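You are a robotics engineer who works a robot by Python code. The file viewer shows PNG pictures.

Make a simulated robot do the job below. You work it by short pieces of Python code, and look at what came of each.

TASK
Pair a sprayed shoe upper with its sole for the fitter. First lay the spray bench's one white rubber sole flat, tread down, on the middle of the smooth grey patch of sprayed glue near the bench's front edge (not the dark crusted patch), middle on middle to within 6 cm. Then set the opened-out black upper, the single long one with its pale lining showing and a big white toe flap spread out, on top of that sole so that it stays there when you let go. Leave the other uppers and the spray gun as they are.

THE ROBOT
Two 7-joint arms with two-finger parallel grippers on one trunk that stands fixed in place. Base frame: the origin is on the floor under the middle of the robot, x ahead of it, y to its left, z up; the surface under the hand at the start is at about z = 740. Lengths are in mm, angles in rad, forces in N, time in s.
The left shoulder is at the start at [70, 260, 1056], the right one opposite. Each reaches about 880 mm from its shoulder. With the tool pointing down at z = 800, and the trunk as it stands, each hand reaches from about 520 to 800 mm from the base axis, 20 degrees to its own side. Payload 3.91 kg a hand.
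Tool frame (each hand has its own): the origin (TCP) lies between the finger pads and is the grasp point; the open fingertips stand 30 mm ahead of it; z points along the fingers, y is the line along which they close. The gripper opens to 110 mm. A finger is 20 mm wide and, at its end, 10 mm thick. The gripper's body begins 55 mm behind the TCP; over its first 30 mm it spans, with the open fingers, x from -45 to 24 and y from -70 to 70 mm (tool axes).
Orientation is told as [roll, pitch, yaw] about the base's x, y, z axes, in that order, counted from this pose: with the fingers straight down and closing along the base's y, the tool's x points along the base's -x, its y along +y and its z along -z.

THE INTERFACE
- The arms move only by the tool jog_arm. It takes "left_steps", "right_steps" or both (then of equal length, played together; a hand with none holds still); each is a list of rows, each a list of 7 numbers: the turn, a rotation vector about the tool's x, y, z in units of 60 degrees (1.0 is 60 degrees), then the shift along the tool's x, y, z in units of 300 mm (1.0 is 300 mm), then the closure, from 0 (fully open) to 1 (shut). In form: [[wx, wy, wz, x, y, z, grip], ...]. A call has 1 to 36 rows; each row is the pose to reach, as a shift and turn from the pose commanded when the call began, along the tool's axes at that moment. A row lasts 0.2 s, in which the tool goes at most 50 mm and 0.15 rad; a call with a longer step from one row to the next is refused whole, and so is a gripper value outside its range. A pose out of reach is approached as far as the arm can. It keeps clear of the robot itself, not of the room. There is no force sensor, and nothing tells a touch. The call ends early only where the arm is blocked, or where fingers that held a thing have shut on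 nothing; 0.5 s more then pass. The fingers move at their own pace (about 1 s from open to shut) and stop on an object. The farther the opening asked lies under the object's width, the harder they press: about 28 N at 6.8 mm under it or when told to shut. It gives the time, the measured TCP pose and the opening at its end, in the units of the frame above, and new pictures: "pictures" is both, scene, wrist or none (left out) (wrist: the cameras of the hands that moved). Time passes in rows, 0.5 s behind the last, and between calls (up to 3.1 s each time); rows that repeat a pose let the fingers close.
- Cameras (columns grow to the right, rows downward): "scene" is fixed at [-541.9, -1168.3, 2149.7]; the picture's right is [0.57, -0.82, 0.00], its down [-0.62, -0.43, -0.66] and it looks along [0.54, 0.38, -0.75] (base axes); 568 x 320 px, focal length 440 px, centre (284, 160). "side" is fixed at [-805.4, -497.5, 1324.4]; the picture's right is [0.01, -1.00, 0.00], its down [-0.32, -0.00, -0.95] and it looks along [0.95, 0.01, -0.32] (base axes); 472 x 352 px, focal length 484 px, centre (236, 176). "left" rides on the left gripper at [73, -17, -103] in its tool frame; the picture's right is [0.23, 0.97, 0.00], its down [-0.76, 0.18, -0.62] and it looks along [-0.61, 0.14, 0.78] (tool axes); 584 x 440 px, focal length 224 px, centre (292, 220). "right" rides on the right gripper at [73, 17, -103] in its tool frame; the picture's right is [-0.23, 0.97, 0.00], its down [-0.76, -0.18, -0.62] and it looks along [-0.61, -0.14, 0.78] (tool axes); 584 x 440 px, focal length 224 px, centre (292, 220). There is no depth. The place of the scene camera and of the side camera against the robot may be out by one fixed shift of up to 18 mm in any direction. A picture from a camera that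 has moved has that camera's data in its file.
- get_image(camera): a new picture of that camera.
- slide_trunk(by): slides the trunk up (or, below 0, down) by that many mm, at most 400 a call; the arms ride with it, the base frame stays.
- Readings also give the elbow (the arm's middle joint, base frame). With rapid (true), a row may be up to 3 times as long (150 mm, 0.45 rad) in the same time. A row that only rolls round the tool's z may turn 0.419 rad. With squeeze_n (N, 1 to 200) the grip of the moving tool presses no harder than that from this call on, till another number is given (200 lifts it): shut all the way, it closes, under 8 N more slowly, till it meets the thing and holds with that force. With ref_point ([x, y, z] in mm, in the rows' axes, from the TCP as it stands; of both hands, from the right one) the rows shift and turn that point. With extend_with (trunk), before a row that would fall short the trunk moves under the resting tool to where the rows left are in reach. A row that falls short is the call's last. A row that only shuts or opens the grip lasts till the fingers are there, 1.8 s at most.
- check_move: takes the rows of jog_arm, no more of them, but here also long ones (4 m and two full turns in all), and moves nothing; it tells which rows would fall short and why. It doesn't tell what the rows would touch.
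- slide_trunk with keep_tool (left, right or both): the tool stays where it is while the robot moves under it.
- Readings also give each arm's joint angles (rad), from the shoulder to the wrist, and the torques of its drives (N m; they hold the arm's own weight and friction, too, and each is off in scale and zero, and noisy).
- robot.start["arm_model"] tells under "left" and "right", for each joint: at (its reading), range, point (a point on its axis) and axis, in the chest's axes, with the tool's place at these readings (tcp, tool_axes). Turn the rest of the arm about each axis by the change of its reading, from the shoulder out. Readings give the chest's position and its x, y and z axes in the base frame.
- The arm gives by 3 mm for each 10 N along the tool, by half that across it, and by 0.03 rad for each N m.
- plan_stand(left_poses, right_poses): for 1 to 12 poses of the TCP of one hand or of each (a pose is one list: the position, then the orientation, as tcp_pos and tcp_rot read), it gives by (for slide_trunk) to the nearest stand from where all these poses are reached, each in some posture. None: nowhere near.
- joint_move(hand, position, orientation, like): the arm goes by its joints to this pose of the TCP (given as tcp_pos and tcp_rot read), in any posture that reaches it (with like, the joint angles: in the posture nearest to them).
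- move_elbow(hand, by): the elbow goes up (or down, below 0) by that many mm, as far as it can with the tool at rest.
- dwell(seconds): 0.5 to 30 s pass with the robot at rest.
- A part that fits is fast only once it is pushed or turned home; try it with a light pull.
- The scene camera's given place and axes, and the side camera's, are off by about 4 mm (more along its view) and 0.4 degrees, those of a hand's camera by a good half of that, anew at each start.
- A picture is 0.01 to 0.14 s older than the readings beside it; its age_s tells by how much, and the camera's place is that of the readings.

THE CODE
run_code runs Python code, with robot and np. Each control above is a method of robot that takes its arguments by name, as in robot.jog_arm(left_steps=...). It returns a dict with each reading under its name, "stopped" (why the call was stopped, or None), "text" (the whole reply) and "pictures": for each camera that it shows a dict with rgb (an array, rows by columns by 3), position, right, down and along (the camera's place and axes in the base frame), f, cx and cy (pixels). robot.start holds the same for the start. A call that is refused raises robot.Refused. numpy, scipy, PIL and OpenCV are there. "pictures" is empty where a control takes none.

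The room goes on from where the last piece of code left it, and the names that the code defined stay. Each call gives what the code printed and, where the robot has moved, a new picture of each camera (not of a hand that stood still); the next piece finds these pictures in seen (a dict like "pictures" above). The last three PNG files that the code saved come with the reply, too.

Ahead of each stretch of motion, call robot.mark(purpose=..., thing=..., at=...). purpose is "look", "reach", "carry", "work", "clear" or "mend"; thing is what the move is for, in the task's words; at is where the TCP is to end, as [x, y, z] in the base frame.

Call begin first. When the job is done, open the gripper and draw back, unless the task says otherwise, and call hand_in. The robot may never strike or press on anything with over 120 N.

Request:
begin()

```text
The code runs in /workdir/runs/start0.
time_s: 0.0
left_tcp_pos: [454.1, -59.5, 1087.0]
left_tcp_rot: [0.0, 0.001, 0.0]
left_opening: 110.3
left_joint angles: [2.559, -0.204, -2.068, 1.415, -0.963, 1.058, -3.004]
left_joint torques: [10.83, 8.31, 2.65, -6.01, 0.13, 0.08, 0.07]
left_elbow: [283.1, 156.5, 1352.1]
right_tcp_pos: [427.6, -492.2, 1086.6]
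right_tcp_rot: [-0.001, 0.0, 0.002]
right_opening: 110.2
right_joint angles: [-0.213, 2.539, 0.148, 1.717, -1.173, 0.894, 2.096]
right_joint torques: [8.49, 11.19, 1.78, -3.9, -0.1, 0.09, 0.1]
right_elbow: [166.4, -467.6, 1355.9]
trunk travel left (down, up): [-566.0, 374.0]
chest position: [-0.7, 0.6, 1056.0]
chest axes: [[1.0, 0.0, -0.0001], [0.0, 1.0, 0.0002], [0.0001, -0.0002, 1.0]]
at 0 s; pictures: scene, right, left, side
```

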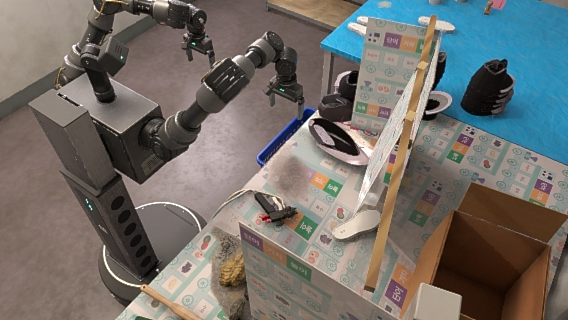

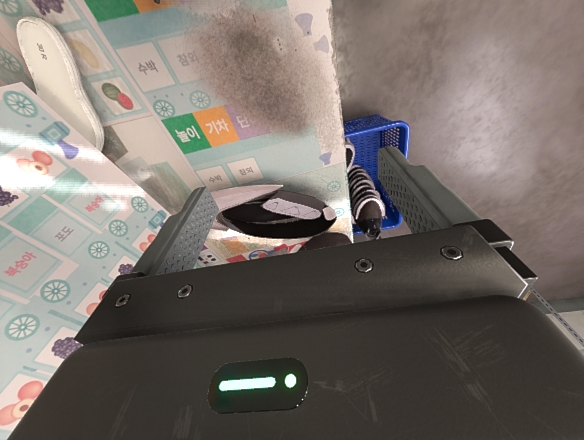

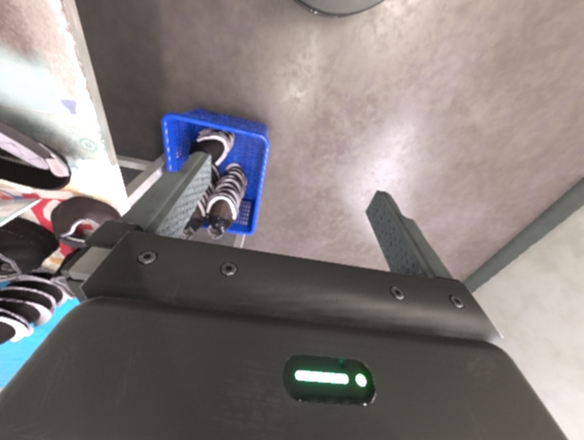

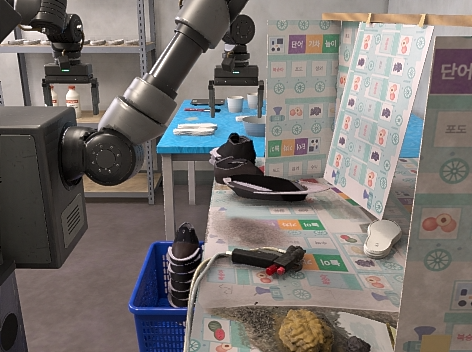

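```python
from PIL import Image
import json
S=robot.start
print(S.keys())
P0=S['pictures']
for k,v in P0.items():
    print(k,{a:(np.round(b,4).tolist() if a!='rgb' else b.shape) for a,b in v.items()})
print(S['arm_model'])
def crop(p,box,s,name):
    im=Image.fromarray(np.asarray(p['rgb']).astype(np.uint8)).crop(box)
    im=im.resize((im.width*s,im.height*s),Image.LANCZOS); im.save(name)
crop(P0['scene'],(220,70,440,280),5,'a.png')
crop(P0['side'],(180,120,440,330),4,'b.png')
crop(P0['right'],(0,0,400,280),3,'c.png')
```

```text
dict_keys(['stopped', 'text', 'time_s', 'left_tcp_pos', 'left_tcp_rot', 'left_opening', 'left_joint angles', 'left_joint torques', 'left_elbow', 'right_tcp_pos', 'right_tcp_rot', 'right_opening', 'right_joint angles', 'right_joint torques', 'right_elbow', 'trunk travel left (down, up)', 'chest position', 'chest axes', 'pictures', 'arm_model'])
scene {'position': [-541.9, -1168.3, 2149.7], 'right': [0.5729, -0.8196, 0.0], 'down': [-0.6179, -0.4319, -0.657], 'along': [0.5385, 0.3764, -0.7539], 'f': 439.6, 'cx': 284.0, 'cy': 160.0, 'age_s': 0.069, 'rgb': (320, 568, 3)}
right {'position': [353.5, -475.0, 1191.5], 'right': [0.2277, 0.9738, -0.0007], 'down': [0.7615, -0.1776, 0.6233], 'along': [0.6068, -0.1425, -0.782], 'f': 224.3, 'cx': 292.0, 'cy': 220.0, 'age_s': 0.019, 'rgb': (440, 584, 3)}
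left {'position': [380.5, -77.1, 1189.0], 'right': [-0.2273, 0.9738, -0.0005], 'down': [0.7615, 0.1781, 0.6234], 'along': [0.6071, 0.1412, -0.782], 'f': 224.3, 'cx': 292.0, 'cy': 220.0, 'age_s': 0.025, 'rgb': (440, 584, 3)}
side {'position': [-805.4, -497.5, 1324.4], 'right': [0.0094, -1.0, 0.0], 'down': [-0.3248, -0.0031, -0.9458], 'along': [0.9457, 0.0089, -0.3248], 'f': 483.6, 'cx': 236.0, 'cy': 176.0, 'age_s': 0.035, 'rgb': (352, 472, 3)}
{'left': {'at': [2.55918, -0.20455, -2.06787, 1.41564, -0.96342, 1.05837, -3.00336], 'range': [[-1.15192, 2.96706], [-0.40143, 2.56563], [-2.56563, 2.56563], [0.03491, 2.51327], [-1.46608, 1.46608], [-2.00713, 2.00713], [-3.00197, 3.00197]], 'point': [[69.9, 188.0, 0.0], [69.9, 260.4, 0.0], [131.0, 237.4, 92.9], [282.9, 156.9, 296.7], [386.1, -49.8, 258.8], [453.0, -59.1, 220.8], [453.0, -59.1, 165.8]], 'axis': [[0.0, -1.0, 0.0002], [-0.8352, 0.0001, 0.55], [-0.5385, 0.2029, -0.8178], [0.7874, 0.4668, -0.4027], [-0.4857, 0.0674, -0.8715], [0.1376, 0.9905, 0.0], [0.0, 0.0, 1.0]], 'slides': [False, False, False, False, False, False, False], 'tcp': [453.0, -59.1, 30.8], 'tool_axes': [[-1.0, -0.0002, 0.0], [-0.0002, 1.0, 0.0], [0.0, 0.0, -1.0]]}, 'right': {'at': [-0.21258, 2.53998, 0.148, 1.71653, -1.17338, 0.89274, 2.09701], 'range': [[-1.15192, 2.96706], [-0.40143, 2.56563], [-2.56563, 2.56563], [0.03491, 2.51327], [-1.46608, 1.46608], [-2.00713, 2.00713], [-3.00197, 3.00197]], 'point': [[69.9, -187.5, 0.1], [69.9, -259.9, 0.1], [89.6, -324.1, 91.6], [166.2, -470.2, 301.2], [396.1, -440.1, 269.0], [426.4, -492.3, 220.4], [426.4, -492.3, 165.4]], 'axis': [[0.0, -1.0, 0.0002], [-0.9775, 0.0001, 0.2109], [0.1738, -0.5658, 0.806], [-0.0262, 0.8155, 0.5782], [0.315, -0.5422, 0.779], [0.8647, 0.5023, 0.0], [0.0001, -0.0002, -1.0]], 'slides':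 [False, False, False, False, False, False, False], 'tcp': [426.5, -492.3, 30.4], 'tool_axes': [[-1.0, -0.0001, -0.0001], [-0.0001, 1.0, -0.0002], [0.0001, -0.0002, -1.0]]}}
at 0 s; pictures: a.png, b.png, c.png
```

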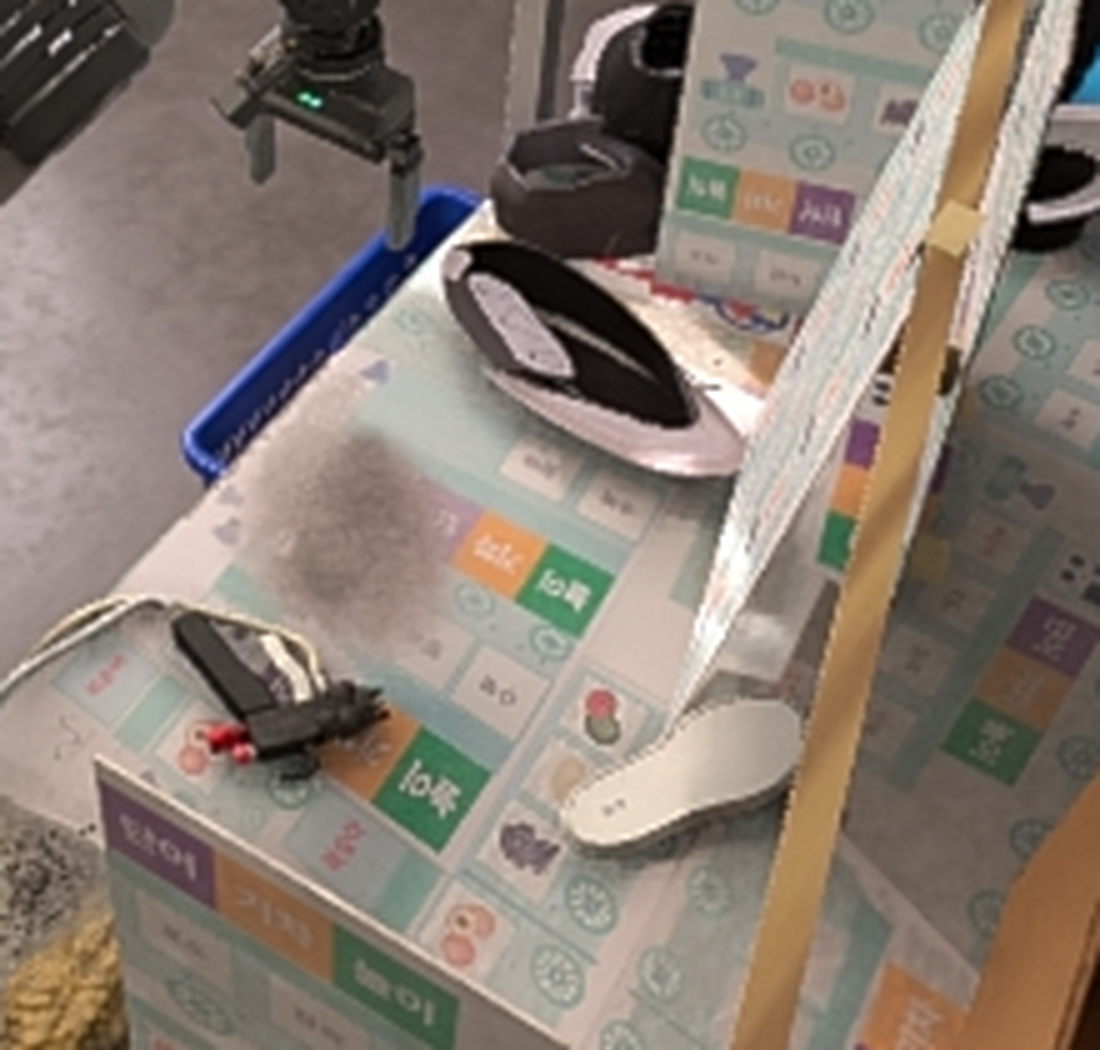

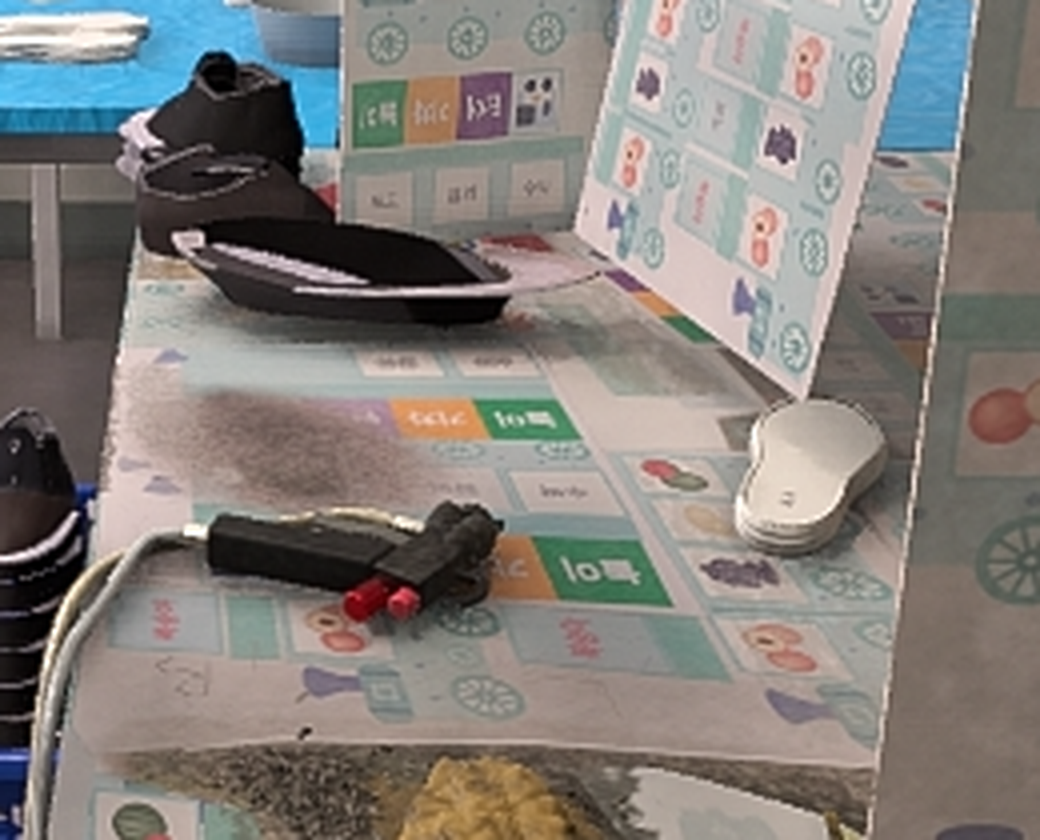

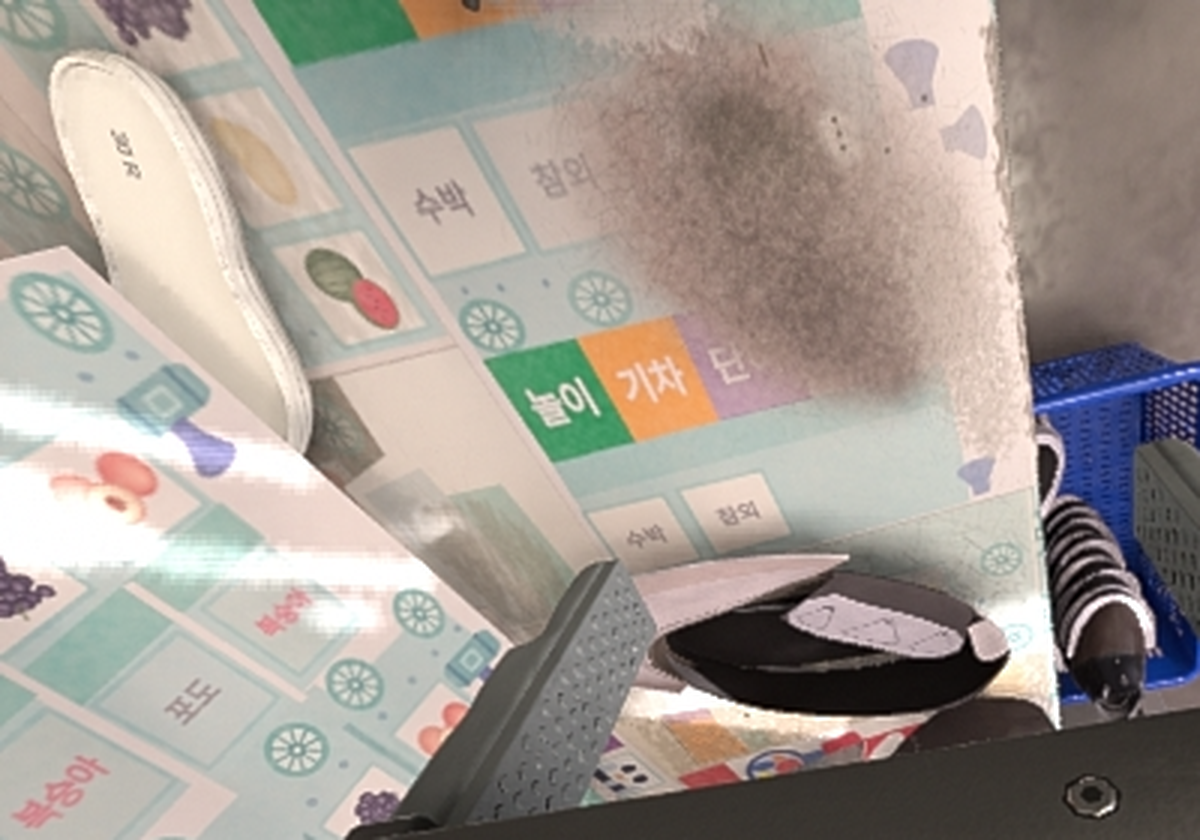

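```python
def ray(p,uv):
    d=np.array(p['along'])+np.array(p['right'])*(uv[0]-p['cx'])/p['f']+np.array(p['down'])*(uv[1]-p['cy'])/p['f']
    return np.array(p['position'],float),d/np.linalg.norm(d)
def onz(p,uv,z):
    o,d=ray(p,uv); return o+d*(z-o[2])/d[2]
def proj(p,X):
    v=np.array(X,float)-np.array(p['position'])
    zz=v@np.array(p['along'])
    return np.stack([p['cx']+p['f']*(v@np.array(p['right']))/zz,p['cy']+p['f']*(v@np.array(p['down']))/zz],-1)
def tri(*obs):
    A=np.zeros((3,3));b=np.zeros(3)
    rs=[ray(p,uv) for p,uv in obs]
    for o,d in rs:
        M=np.eye(3)-np.outer(d,d);A+=M;b+=M@o
    X=np.linalg.solve(A,b)
    return np.round(X,1),[round(float(np.linalg.norm(np.cross(X-o,d))),1) for o,d in rs]
sc,sd,rt,lf=P0['scene'],P0['side'],P0['right'],P0['left']
A=lambda x,y:(sc,(220+x/5,70+y/5))
B=lambda x,y:(sd,(180+x/4,120+y/4))
C=lambda x,y:(rt,(x/3,y/3))
print('green corner far-back',tri(A(614,574),B(556,399),C(558,461)))
print('green corner near-back',tri(A(576,640),B(574,437),C(484,360)))
print('melon',tri(A(601,702),B(656,470),C(376,305)))
print('green2',tri(A(491,770),B(642,535),C(294,68)))
print('sole text',tri(A(613,807),B(789,498),C(125,153)))
print('board corner',tri(A(672,716),B(805,399),C(66,246)))
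print('heel tab',tri(A(457,262),B(188,240),C(988,640)))
print('flap tip',tri(A(487,372),B(295,291),C(850,556)))
for nm,o in dict(a=A(614,574),b=B(556,399),c=C(558,461)).items(): print(onz(*o,740))
crop(P0['scene'],(300,0,568,320),4,'a.png')
crop(P0['side'],(236,0,472,352),4,'b.png')
```

```text
green corner far-back (array([ 485.4, -731.8,  744.9]), [6.8, 5.3, 5.2])
green corner near-back (array([ 413.2, -737.9,  747.8]), [8.8, 10.1, 3.5])
melon (array([ 372.2, -784.8,  745.1]), [7.6, 8.0, 4.3])
green2 (array([ 269.8, -751.3,  750. ]), [5.4, 4.5, 2.9])
sole text (array([ 282.4, -845.7,  769.4]), [6.7, 6.1, 3.6])
board corner (array([ 322.2, -857.8,  826.8]), [15.9, 6.1, 12.1])
heel tab (array([ 665.2, -461.9,  801.4]), [7.8, 8.3, 6.9])
flap tip (array([ 579.7, -546.3,  790. ]), [9.1, 8.6, 5.9])
[ 492.29071311 -736.27022626  740.        ]
[ 501.82484808 -729.64264059  740.        ]
[ 481.56096522 -732.14784975  740.        ]
at 0 s; pictures: a.png, b.png
```

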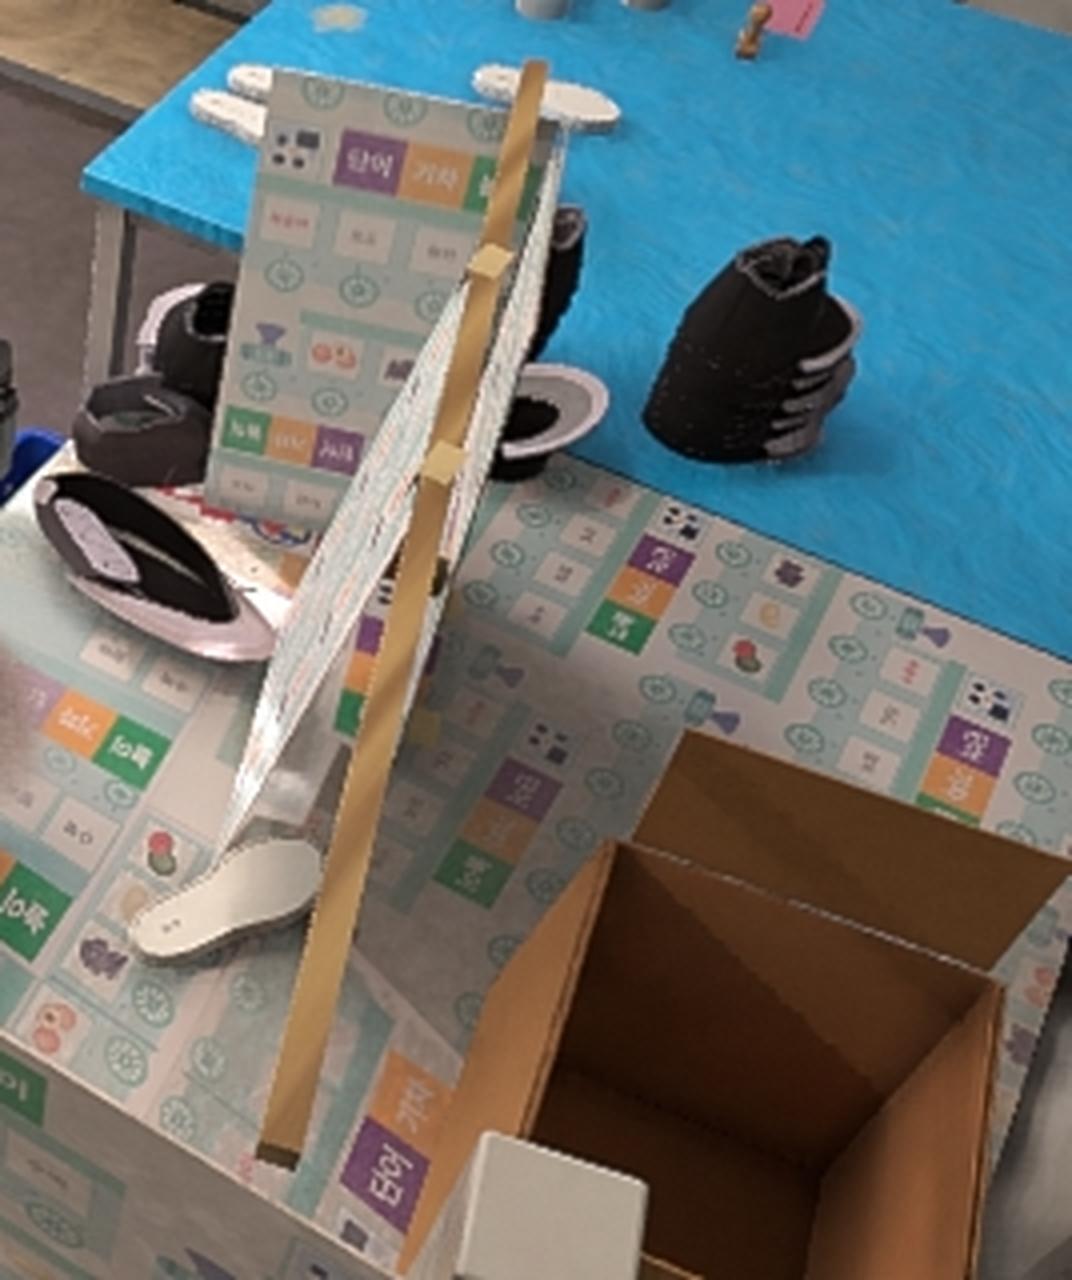

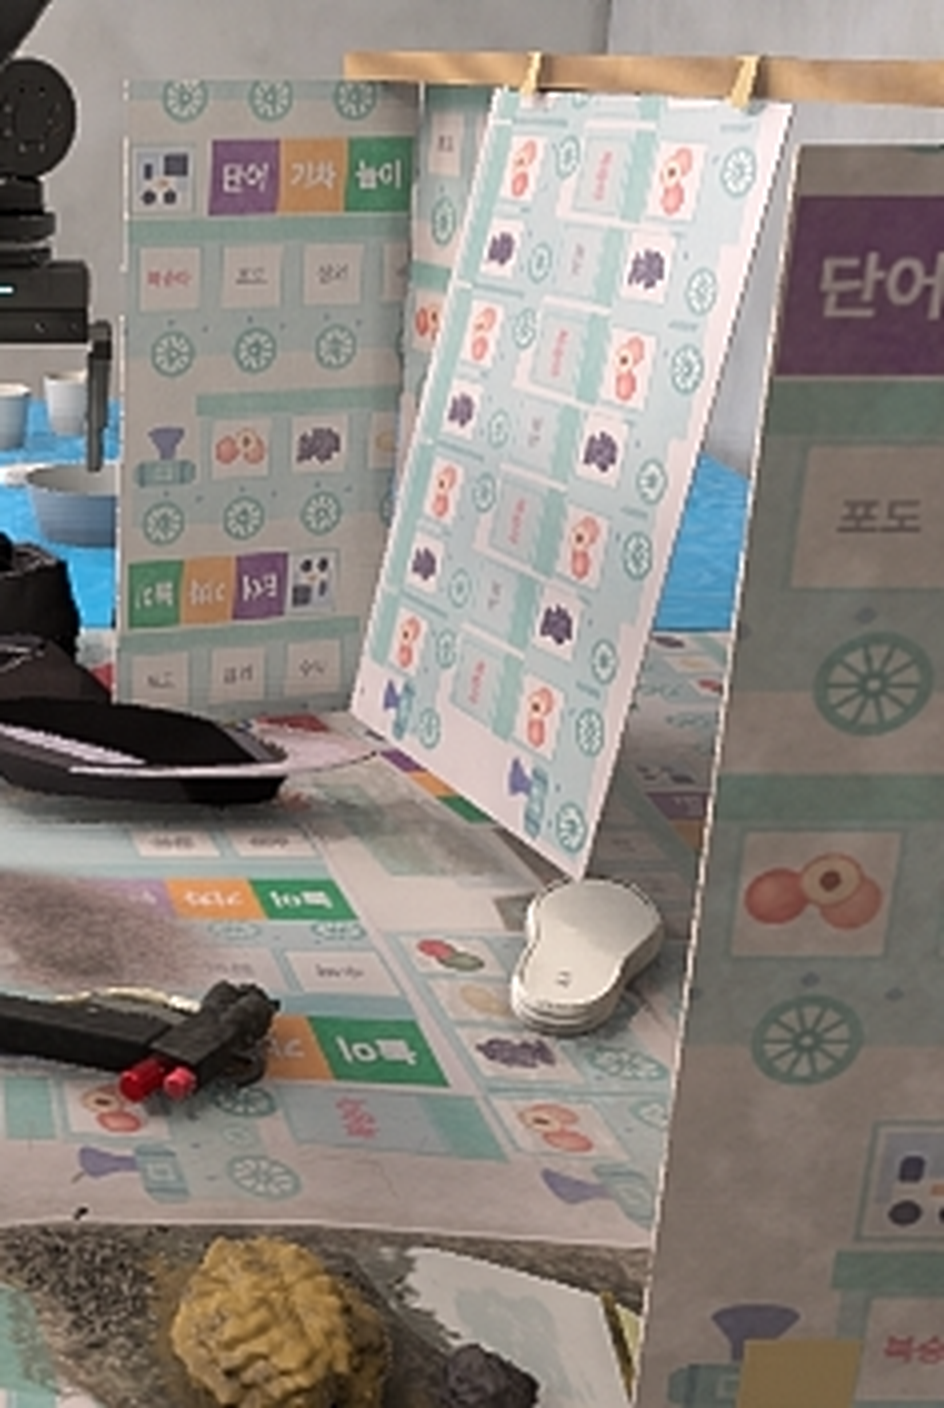

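```python
import cv2
def avg(cam,n=6):
    ps=[robot.get_image(camera=cam)['pictures'][cam] for _ in range(n)]
    p=dict(ps[-1]); p['rgb']=np.mean([np.asarray(q['rgb'],float) for q in ps],0)
    return p
sc,sd,rt,lf=[avg(c) for c in ('scene','side','right','left')]
print(rt['position'],rt['along'])
def top(p,z,xr=(0,900),yr=(-1050,-350),s=1.4,grid=50):
    # picture: up = +x, left = +y
    xs=np.arange(xr[1],xr[0],-1/s); ys=np.arange(yr[1],yr[0],-1/s)
    X,Y=np.meshgrid(xs,ys,indexing='ij')
    uv=proj(p,np.stack([X,Y,np.full_like(X,z)],-1)).astype(np.float32)-0.5
    im=cv2.remap(np.clip(p['rgb'],0,255).astype(np.uint8),uv[...,0],uv[...,1],cv2.INTER_CUBIC)
    if grid:
        ov=im.copy()
        for x in range(int(np.ceil(xr[0]/grid))*grid,xr[1]+1,grid):
            r=int((xr[1]-x)*s); cv2.line(ov,(0,r),(im.shape[1],r),(255,255,0),1)
        for y in range(int(np.ceil(yr[0]/grid))*grid,yr[1]+1,grid):
            c=int((yr[1]-y)*s); cv2.line(ov,(c,0),(c,im.shape[0]),(255,255,0),1)
        im=cv2.addWeighted(im,0.7,ov,0.3,0)
        for x in range(int(np.ceil(xr[0]/grid))*grid,xr[1]+1,grid):
            cv2.putText(im,str(x),(2,int((xr[1]-x)*s)-2),0,0.4,(255,0,0),1)
        for y in range(int(np.ceil(yr[0]/grid))*grid,yr[1]+1,grid):
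            cv2.putText(im,str(y),(int((yr[1]-y)*s)+2,12),0,0.4,(255,0,0),1)
    return im
for n,p in zip('abc',(sc,sd,rt)): Image.fromarray(top(p,740)).save(n+'.png')
```

```text
[ 353.5 -475.  1191.5] [ 0.6068 -0.1425 -0.782 ]
at 0 s; pictures: a.png, b.png, c.png
```

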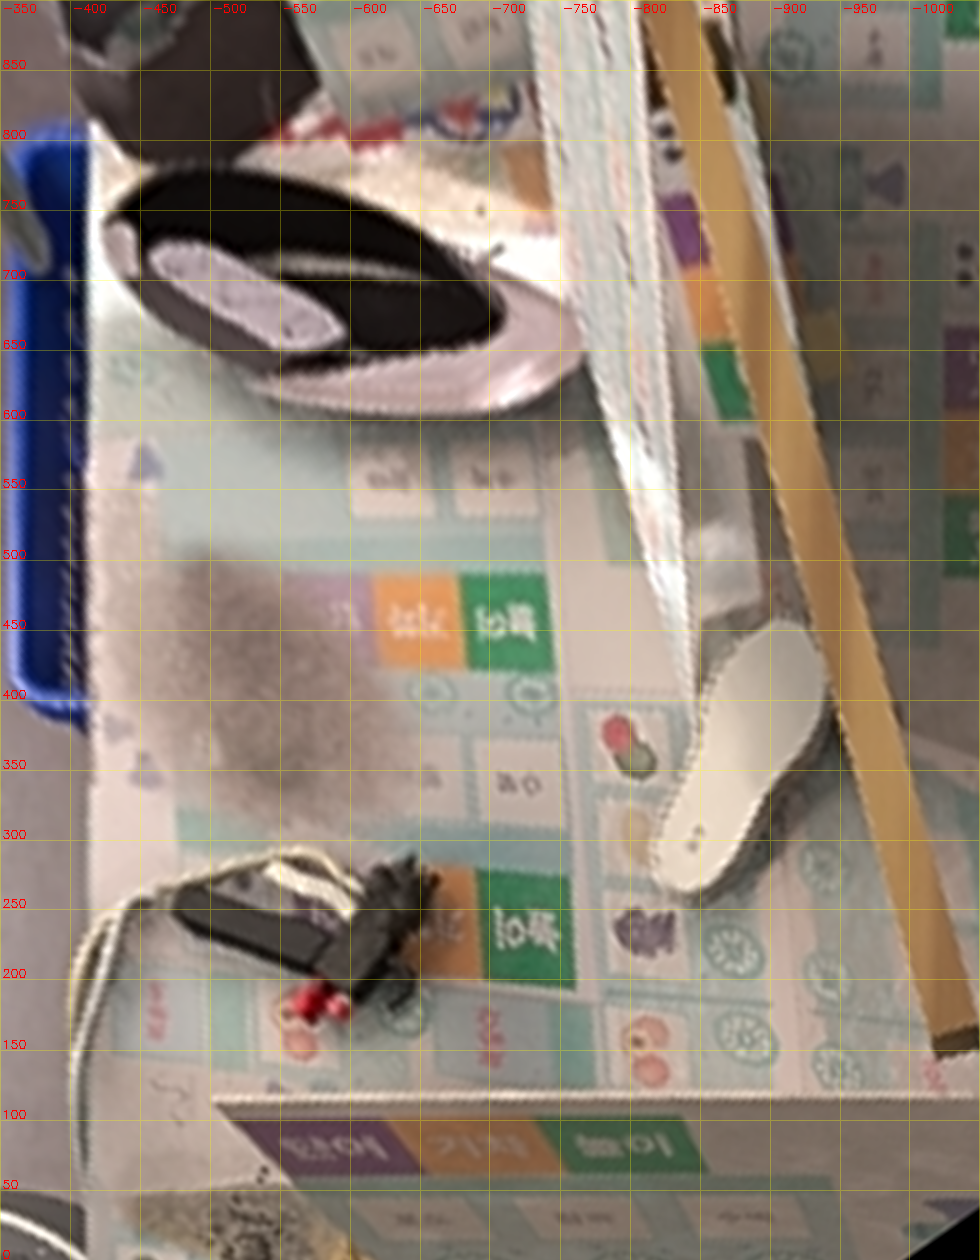

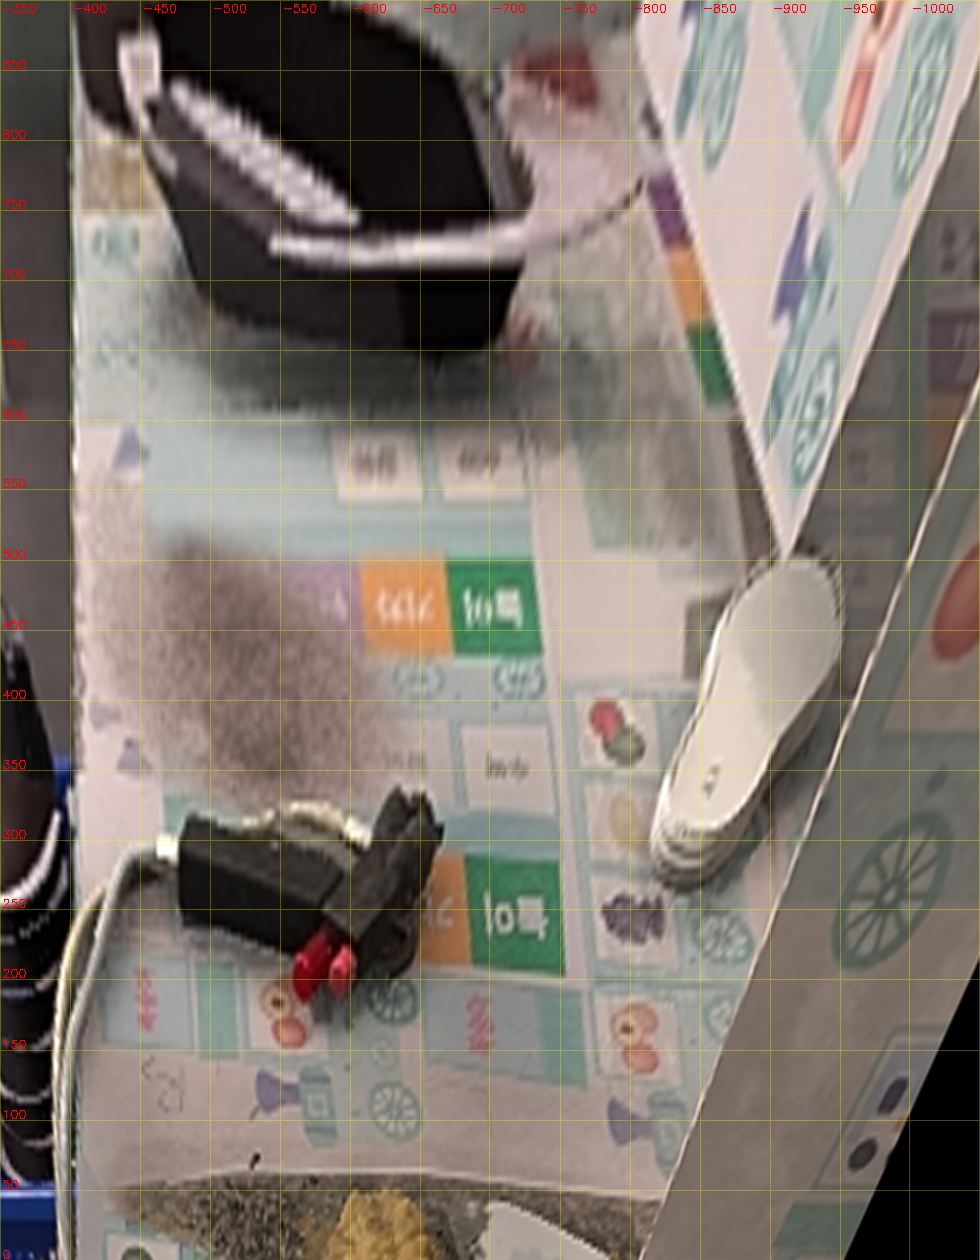

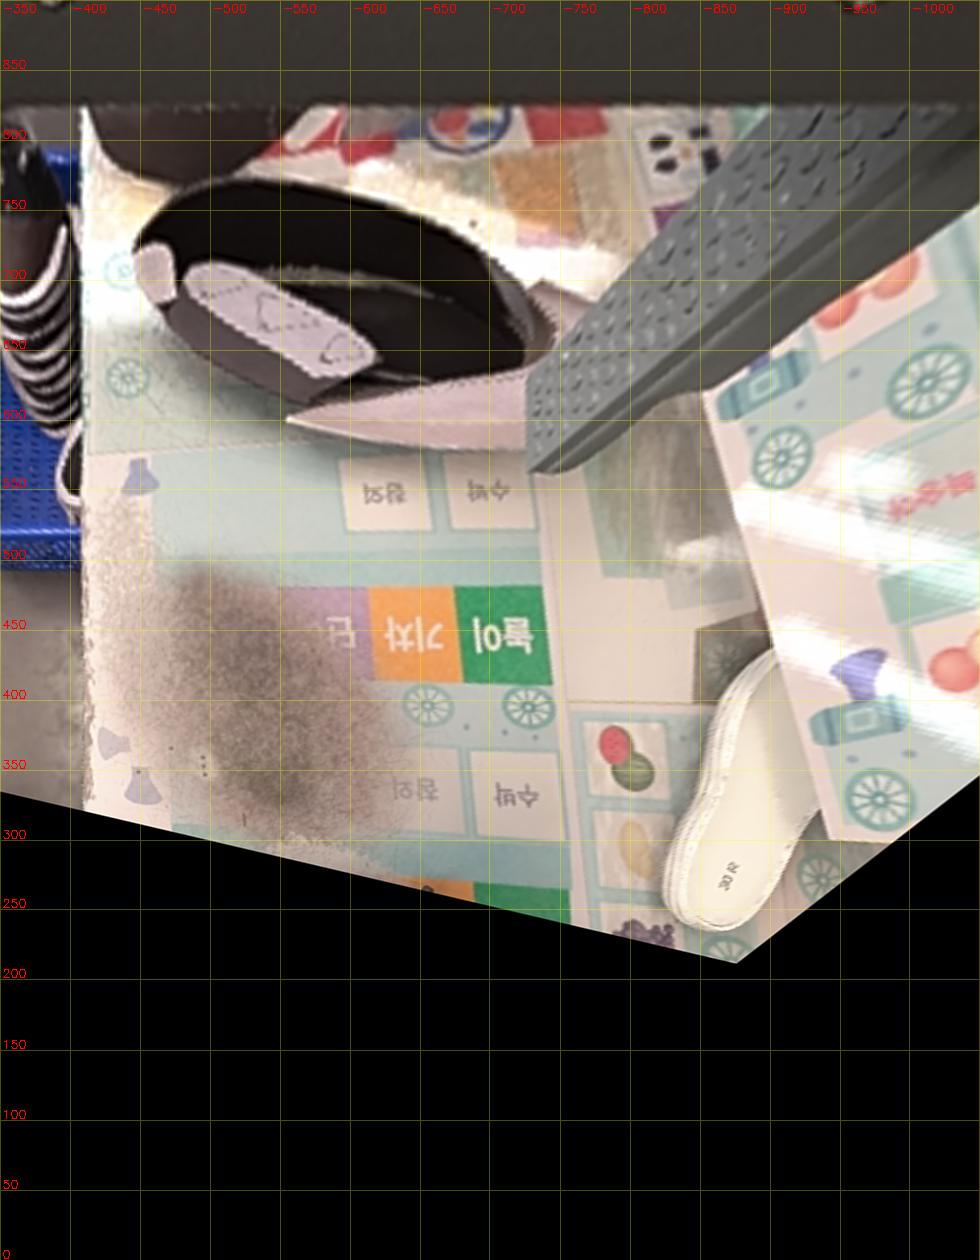

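```python
def crop(p,box,s,name,gamma=1.0,marks=None):
    a=np.clip(np.asarray(p['rgb'],float),0,255)
    a=(255*(a/255)**gamma).astype(np.uint8)
    im=Image.fromarray(a).crop(box)
    im=np.array(im.resize((int(im.width*s),int(im.height*s)),Image.BICUBIC))
    if marks is not None:
        for X in marks:
            u=proj(p,X); cv2.circle(im,(int((u[0]-box[0])*s),int((u[1]-box[1])*s)),3,(255,0,0),-1)
    Image.fromarray(im).save(name)
tips=[np.array(S[h+'_tcp_pos'])+[0,dy,-30] for h in('left','right') for dy in(-60,60)]
crop(sc,(170,20,320,130),8,'a.png',0.7,tips)
crop(sd,(30,40,280,130),5,'b.png',0.7,tips)
crop(sc,(225,170,400,320),7,'c.png',1)
```

```text
at 0 s; pictures: a.png, b.png, c.png
```

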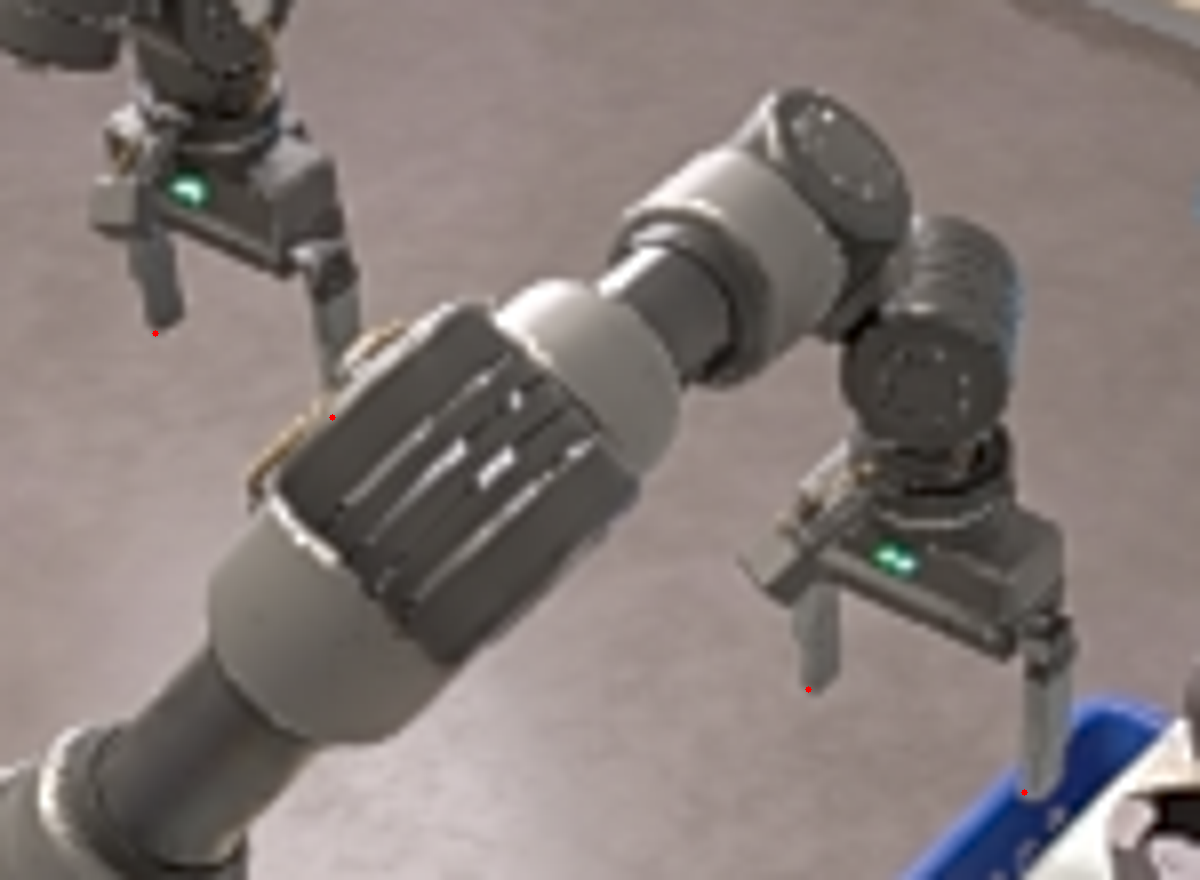

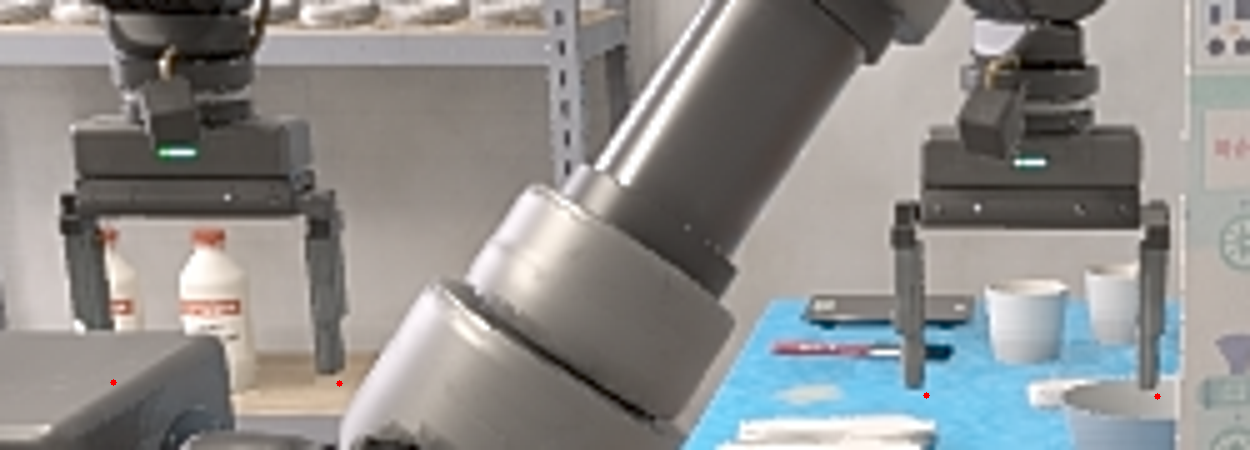

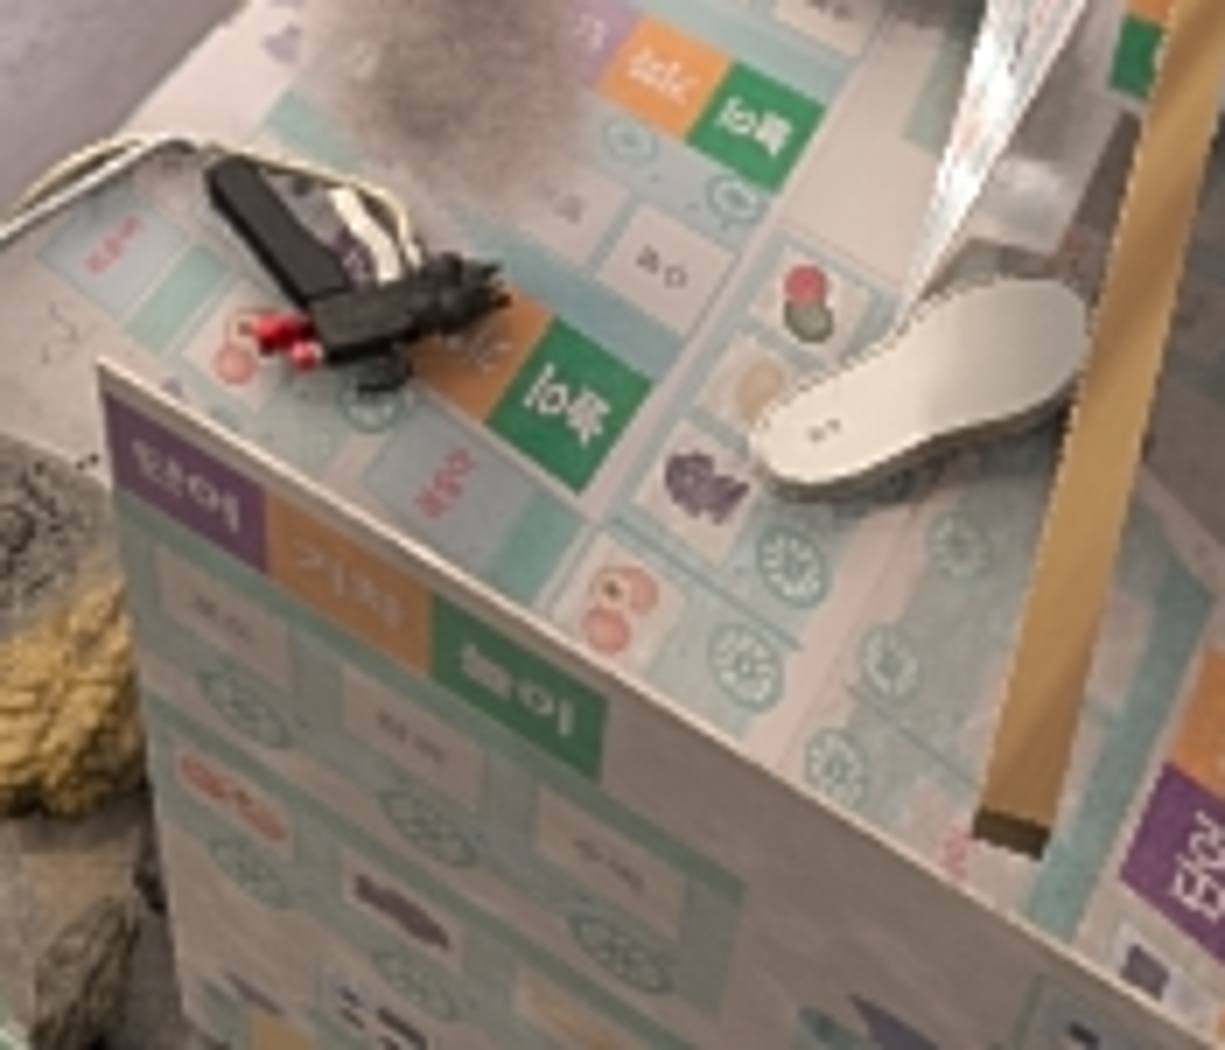

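```python
from scipy.optimize import least_squares
from scipy.spatial.transform import Rotation as Rot
def T(p,c,r): return proj(p,[900-r/1.4,-350-c/1.4,740])
f_rt=[(543,587),(552,685),(453,586),(463,683),(614,745),(568,890),(140,477),(143,787),(127,378),(529,707),(428,705)]
f_sc=[(548,574),(556,673),(459,573),(468,670),(618,732),(574,877),(146,463),(149,770),(133,370),(531,695),(432,693)]
f_sd=[(533,560),(542,656),(446,559),(454,655),(604,718),(559,861),(130,450),(134,760),(120,355),(519,680),(418,678)]
U={'rt':np.array([T(rt,*q) for q in f_rt]),'sc':np.array([T(sc,*q) for q in f_sc]),'sd':np.array([T(sd,*q) for q in f_sd])}
def adj(p,d,w):
    q=dict(p);R=Rot.from_rotvec(w).as_matrix()
    q['position']=np.array(p['position'])+d
    for k in('right','down','along'): q[k]=R@np.array(p[k])
    return q
tp_sc={1:(170+163/8,20+324/8),2:(170+1040/8,20+791/8),3:(170+820/8,20+686/8)}
tp_sd={0:(30+330/5,40+373/5),2:(30+1149/5,40+387/5),3:(30+914/5,40+386/5)}
def cams(x):
    return adj(sc,x[0:3]+x[3:6],x[6:9]),adj(sd,x[0:3]+x[9:12],x[12:15]),adj(rt,x[15:18],x[18:21])
def res(x):
    a,b,c=cams(x);z=x[21]
    X=np.c_[x[22:].reshape(-1,2),np.full(11,z)]
    r=[(proj(a,X)-U['sc']).ravel()/.5,(proj(b,X)-U['sd']).ravel()/.5,(proj(c,X)-U['rt']).ravel()/.5]
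    r+=[(proj(a,tips[k])-v)/.6 for k,v in tp_sc.items()]+[(proj(b,tips[k])-v)/.5 for k,v in tp_sd.items()]
    r+=[x[0:3]/10,x[3:6]/4,x[9:12]/4,x[15:18]/2,x[6:9]/.006,x[12:15]/.006,x[18:21]/.004,[(z-740)/5]]
    return np.concatenate(r)
x0=np.r_[np.zeros(21),740,np.array([[900-r/1.4,-350-c/1.4] for c,r in f_rt]).ravel()]
o=least_squares(res,x0,x_scale='jac');XC=o.x
print(np.round(XC[:22],4),o.cost)
scC,sdC,rtC=cams(XC)
fixsc=lambda p:adj(p,XC[0:3]+XC[3:6],XC[6:9])
fixsd=lambda p:adj(p,XC[0:3]+XC[9:12],XC[12:15])
A=lambda x,y:(scC,(220+x/5,70+y/5))
B=lambda x,y:(sdC,(180+x/4,120+y/4))
C=lambda x,y:(rtC,(x/3,y/3))
A2=lambda x,y:(scC,(300+x/4,y/4))
B2=lambda x,y:(sdC,(236+x/4,y/4))
print('sole text',tri(A(613,807),B(789,498),C(125,153)))
print('board corner',tri(B(805,399),C(66,246)),tri(A(672,716),B(805,399),C(66,246)))
print('heel tab',tri(A(457,262),B(188,240),C(988,640)))
print('flap tip',tri(A(487,372),B(295,291),C(850,556)))
print('clip near',tri(A2(441,462),B2(750,60)))
print('clip far',tri(A2(490,260),B2(535,54)))
print('rod far end',tri(A2(537,63),B2(350,55)))
print('far wall top corner',tri(A2(273,68),B2(125,80)))
print('near wall top corner',tri(A(97,757),B2(797,145)))
print('gun red',tri(A(213,740),B(356,607)))
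```

```text
[-3.197100e+00  1.751300e+00 -5.403400e+00  2.211800e+00  2.915500e+00
 -1.085200e+00  1.800000e-03  2.000000e-04  6.000000e-04 -2.723500e+00
 -2.635100e+00  2.204000e-01 -2.600000e-03 -1.300000e-03 -3.400000e-03
  1.548100e+00 -4.052000e-01 -1.845500e+00  2.000000e-04 -1.800000e-03
 -4.000000e-04  7.426285e+02] 8.596783860372298
sole text (array([ 280.4, -846. ,  766.3]), [0.7, 0.7, 0.5])
board corner (array([ 312.4, -859.8,  819.1]), [0.8, 0.8]) (array([ 320.1, -858.1,  823.8]), [13.5, 7.8, 8.0])
heel tab (array([ 660.4, -463.1,  801.7]), [2.1, 1.3, 2.2])
flap tip (array([ 576.8, -546.8,  788.7]), [2.5, 1.8, 2.0])
clip near (array([ 388.8, -934.5, 1309. ]), [3.1, 3.1])
clip far (array([ 622.4, -868.9, 1310. ]), [4.5, 4.5])
rod far end (array([ 916.5, -787.4, 1307.6]), [4.1, 4.1])
far wall top corner (array([ 801.6, -589.7, 1290. ]), [2.3, 2.3])
near wall top corner (array([-144.5, -757.9, 1287.9]), [0.1, 0.1])
gun red (array([ 164.6, -568.4,  755.4]), [1.3, 1.3])
at 0 s; pictures: none, as the robot has not moved
```

```python
print('lower far corner',onz(*B2(350,712),819), onz(*C(510,640),819), onz(*C(300,455),819))
def onplane(p,uv,P,n):
    o,d=ray(p,uv);n=np.array(n,float);return o+d*((np.array(P)-o)@n)/(d@n)
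nrod=np.array([-0.271,0.962,0])
print('top near',onplane(*B2(792,102),[388.8,-934.5,1309],nrod),'top far',onplane(*B2(497,90),[388.8,-934.5,1309],nrod))
print('rod near end',onz(*A2(280,1145),1308))
print(proj(scC,[312.4,-859.8,819.1]))
for n,p in zip('abc',(scC,sdC,rtC)): Image.fromarray(top(p,766,(200,500),(-1000,-740),3.5,grid=20)).save(n+'.png')
```

```text
lower far corner [ 635.71618338 -767.76619654  819.        ] [ 569.0122105  -784.59534347  819.        ] [ 424.2355243  -827.21703085  819.        ]
top near [ 351.22858173 -945.08404818 1288.18744249] top far [ 676.56172258 -853.43614676 1287.29967983]
rod near end [ -123.86649039 -1080.34830432  1308.        ]
[352.09240516 219.09762591]
at 0 s; pictures: a.png, b.png, c.png
```

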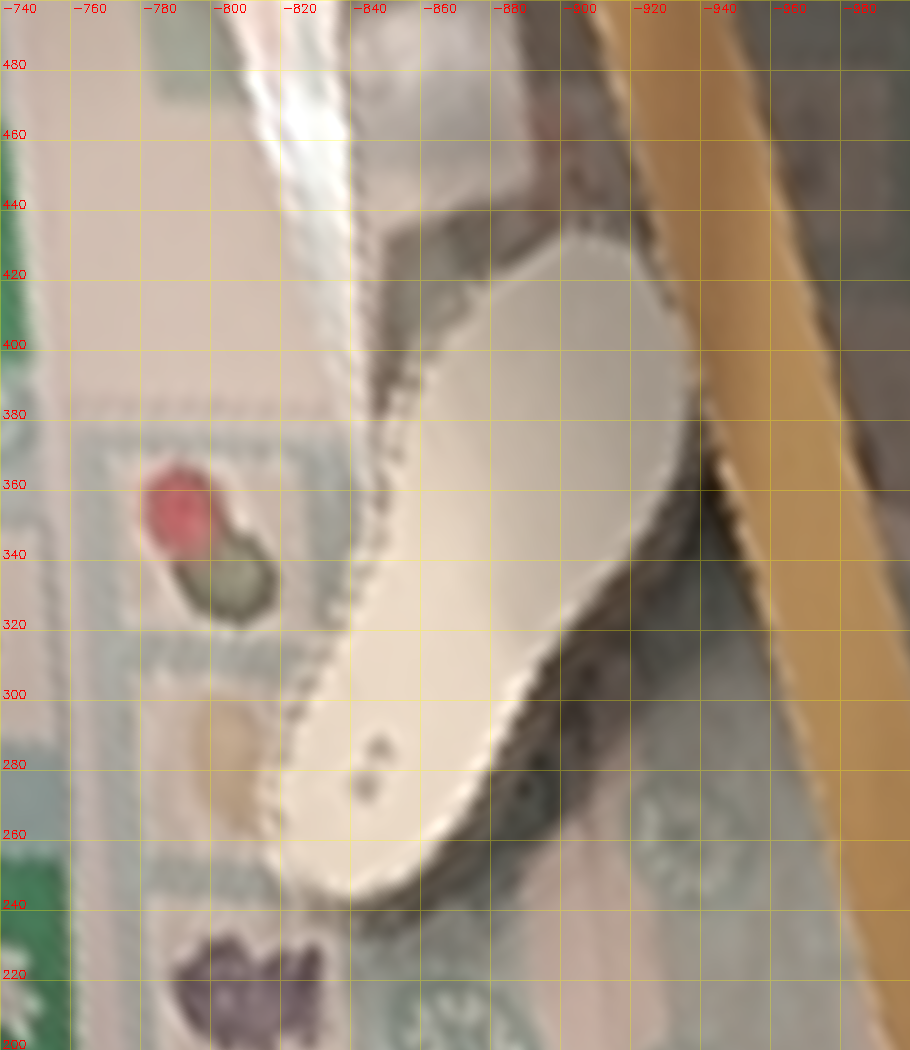

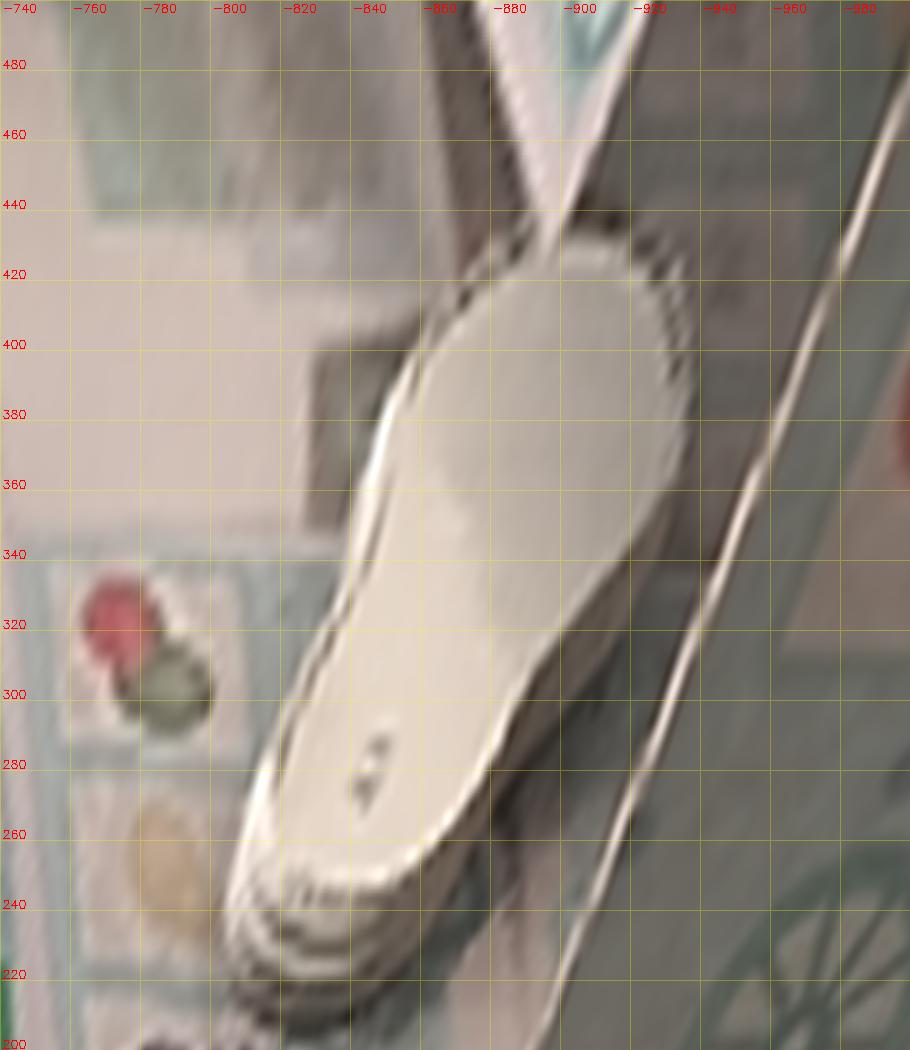

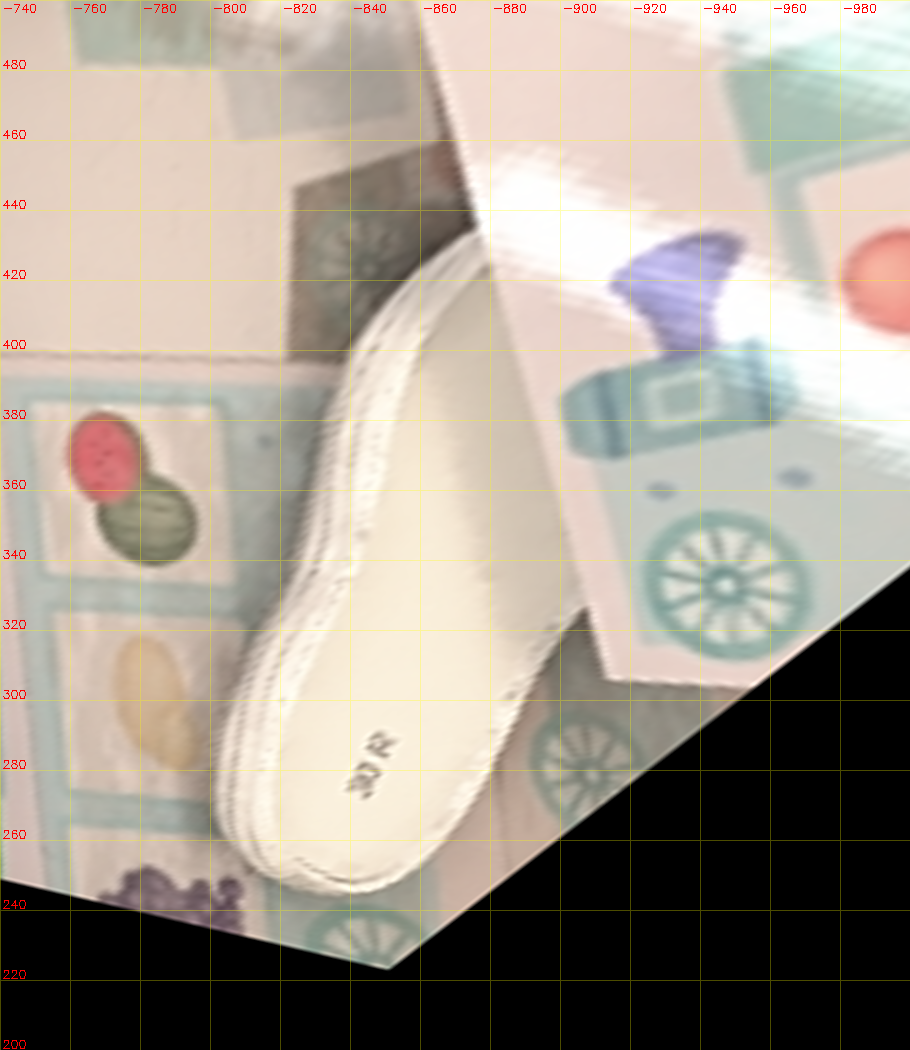

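```python
crop(scC,(298,105,382,175),13,'a.png',0.55)
crop(sdC,(205,150,345,215),9,'b.png',0.55)
crop(rtC,(195,170,355,260),8,'c.png',0.55)
```

```text
at 0 s; pictures: a.png, b.png, c.png
```

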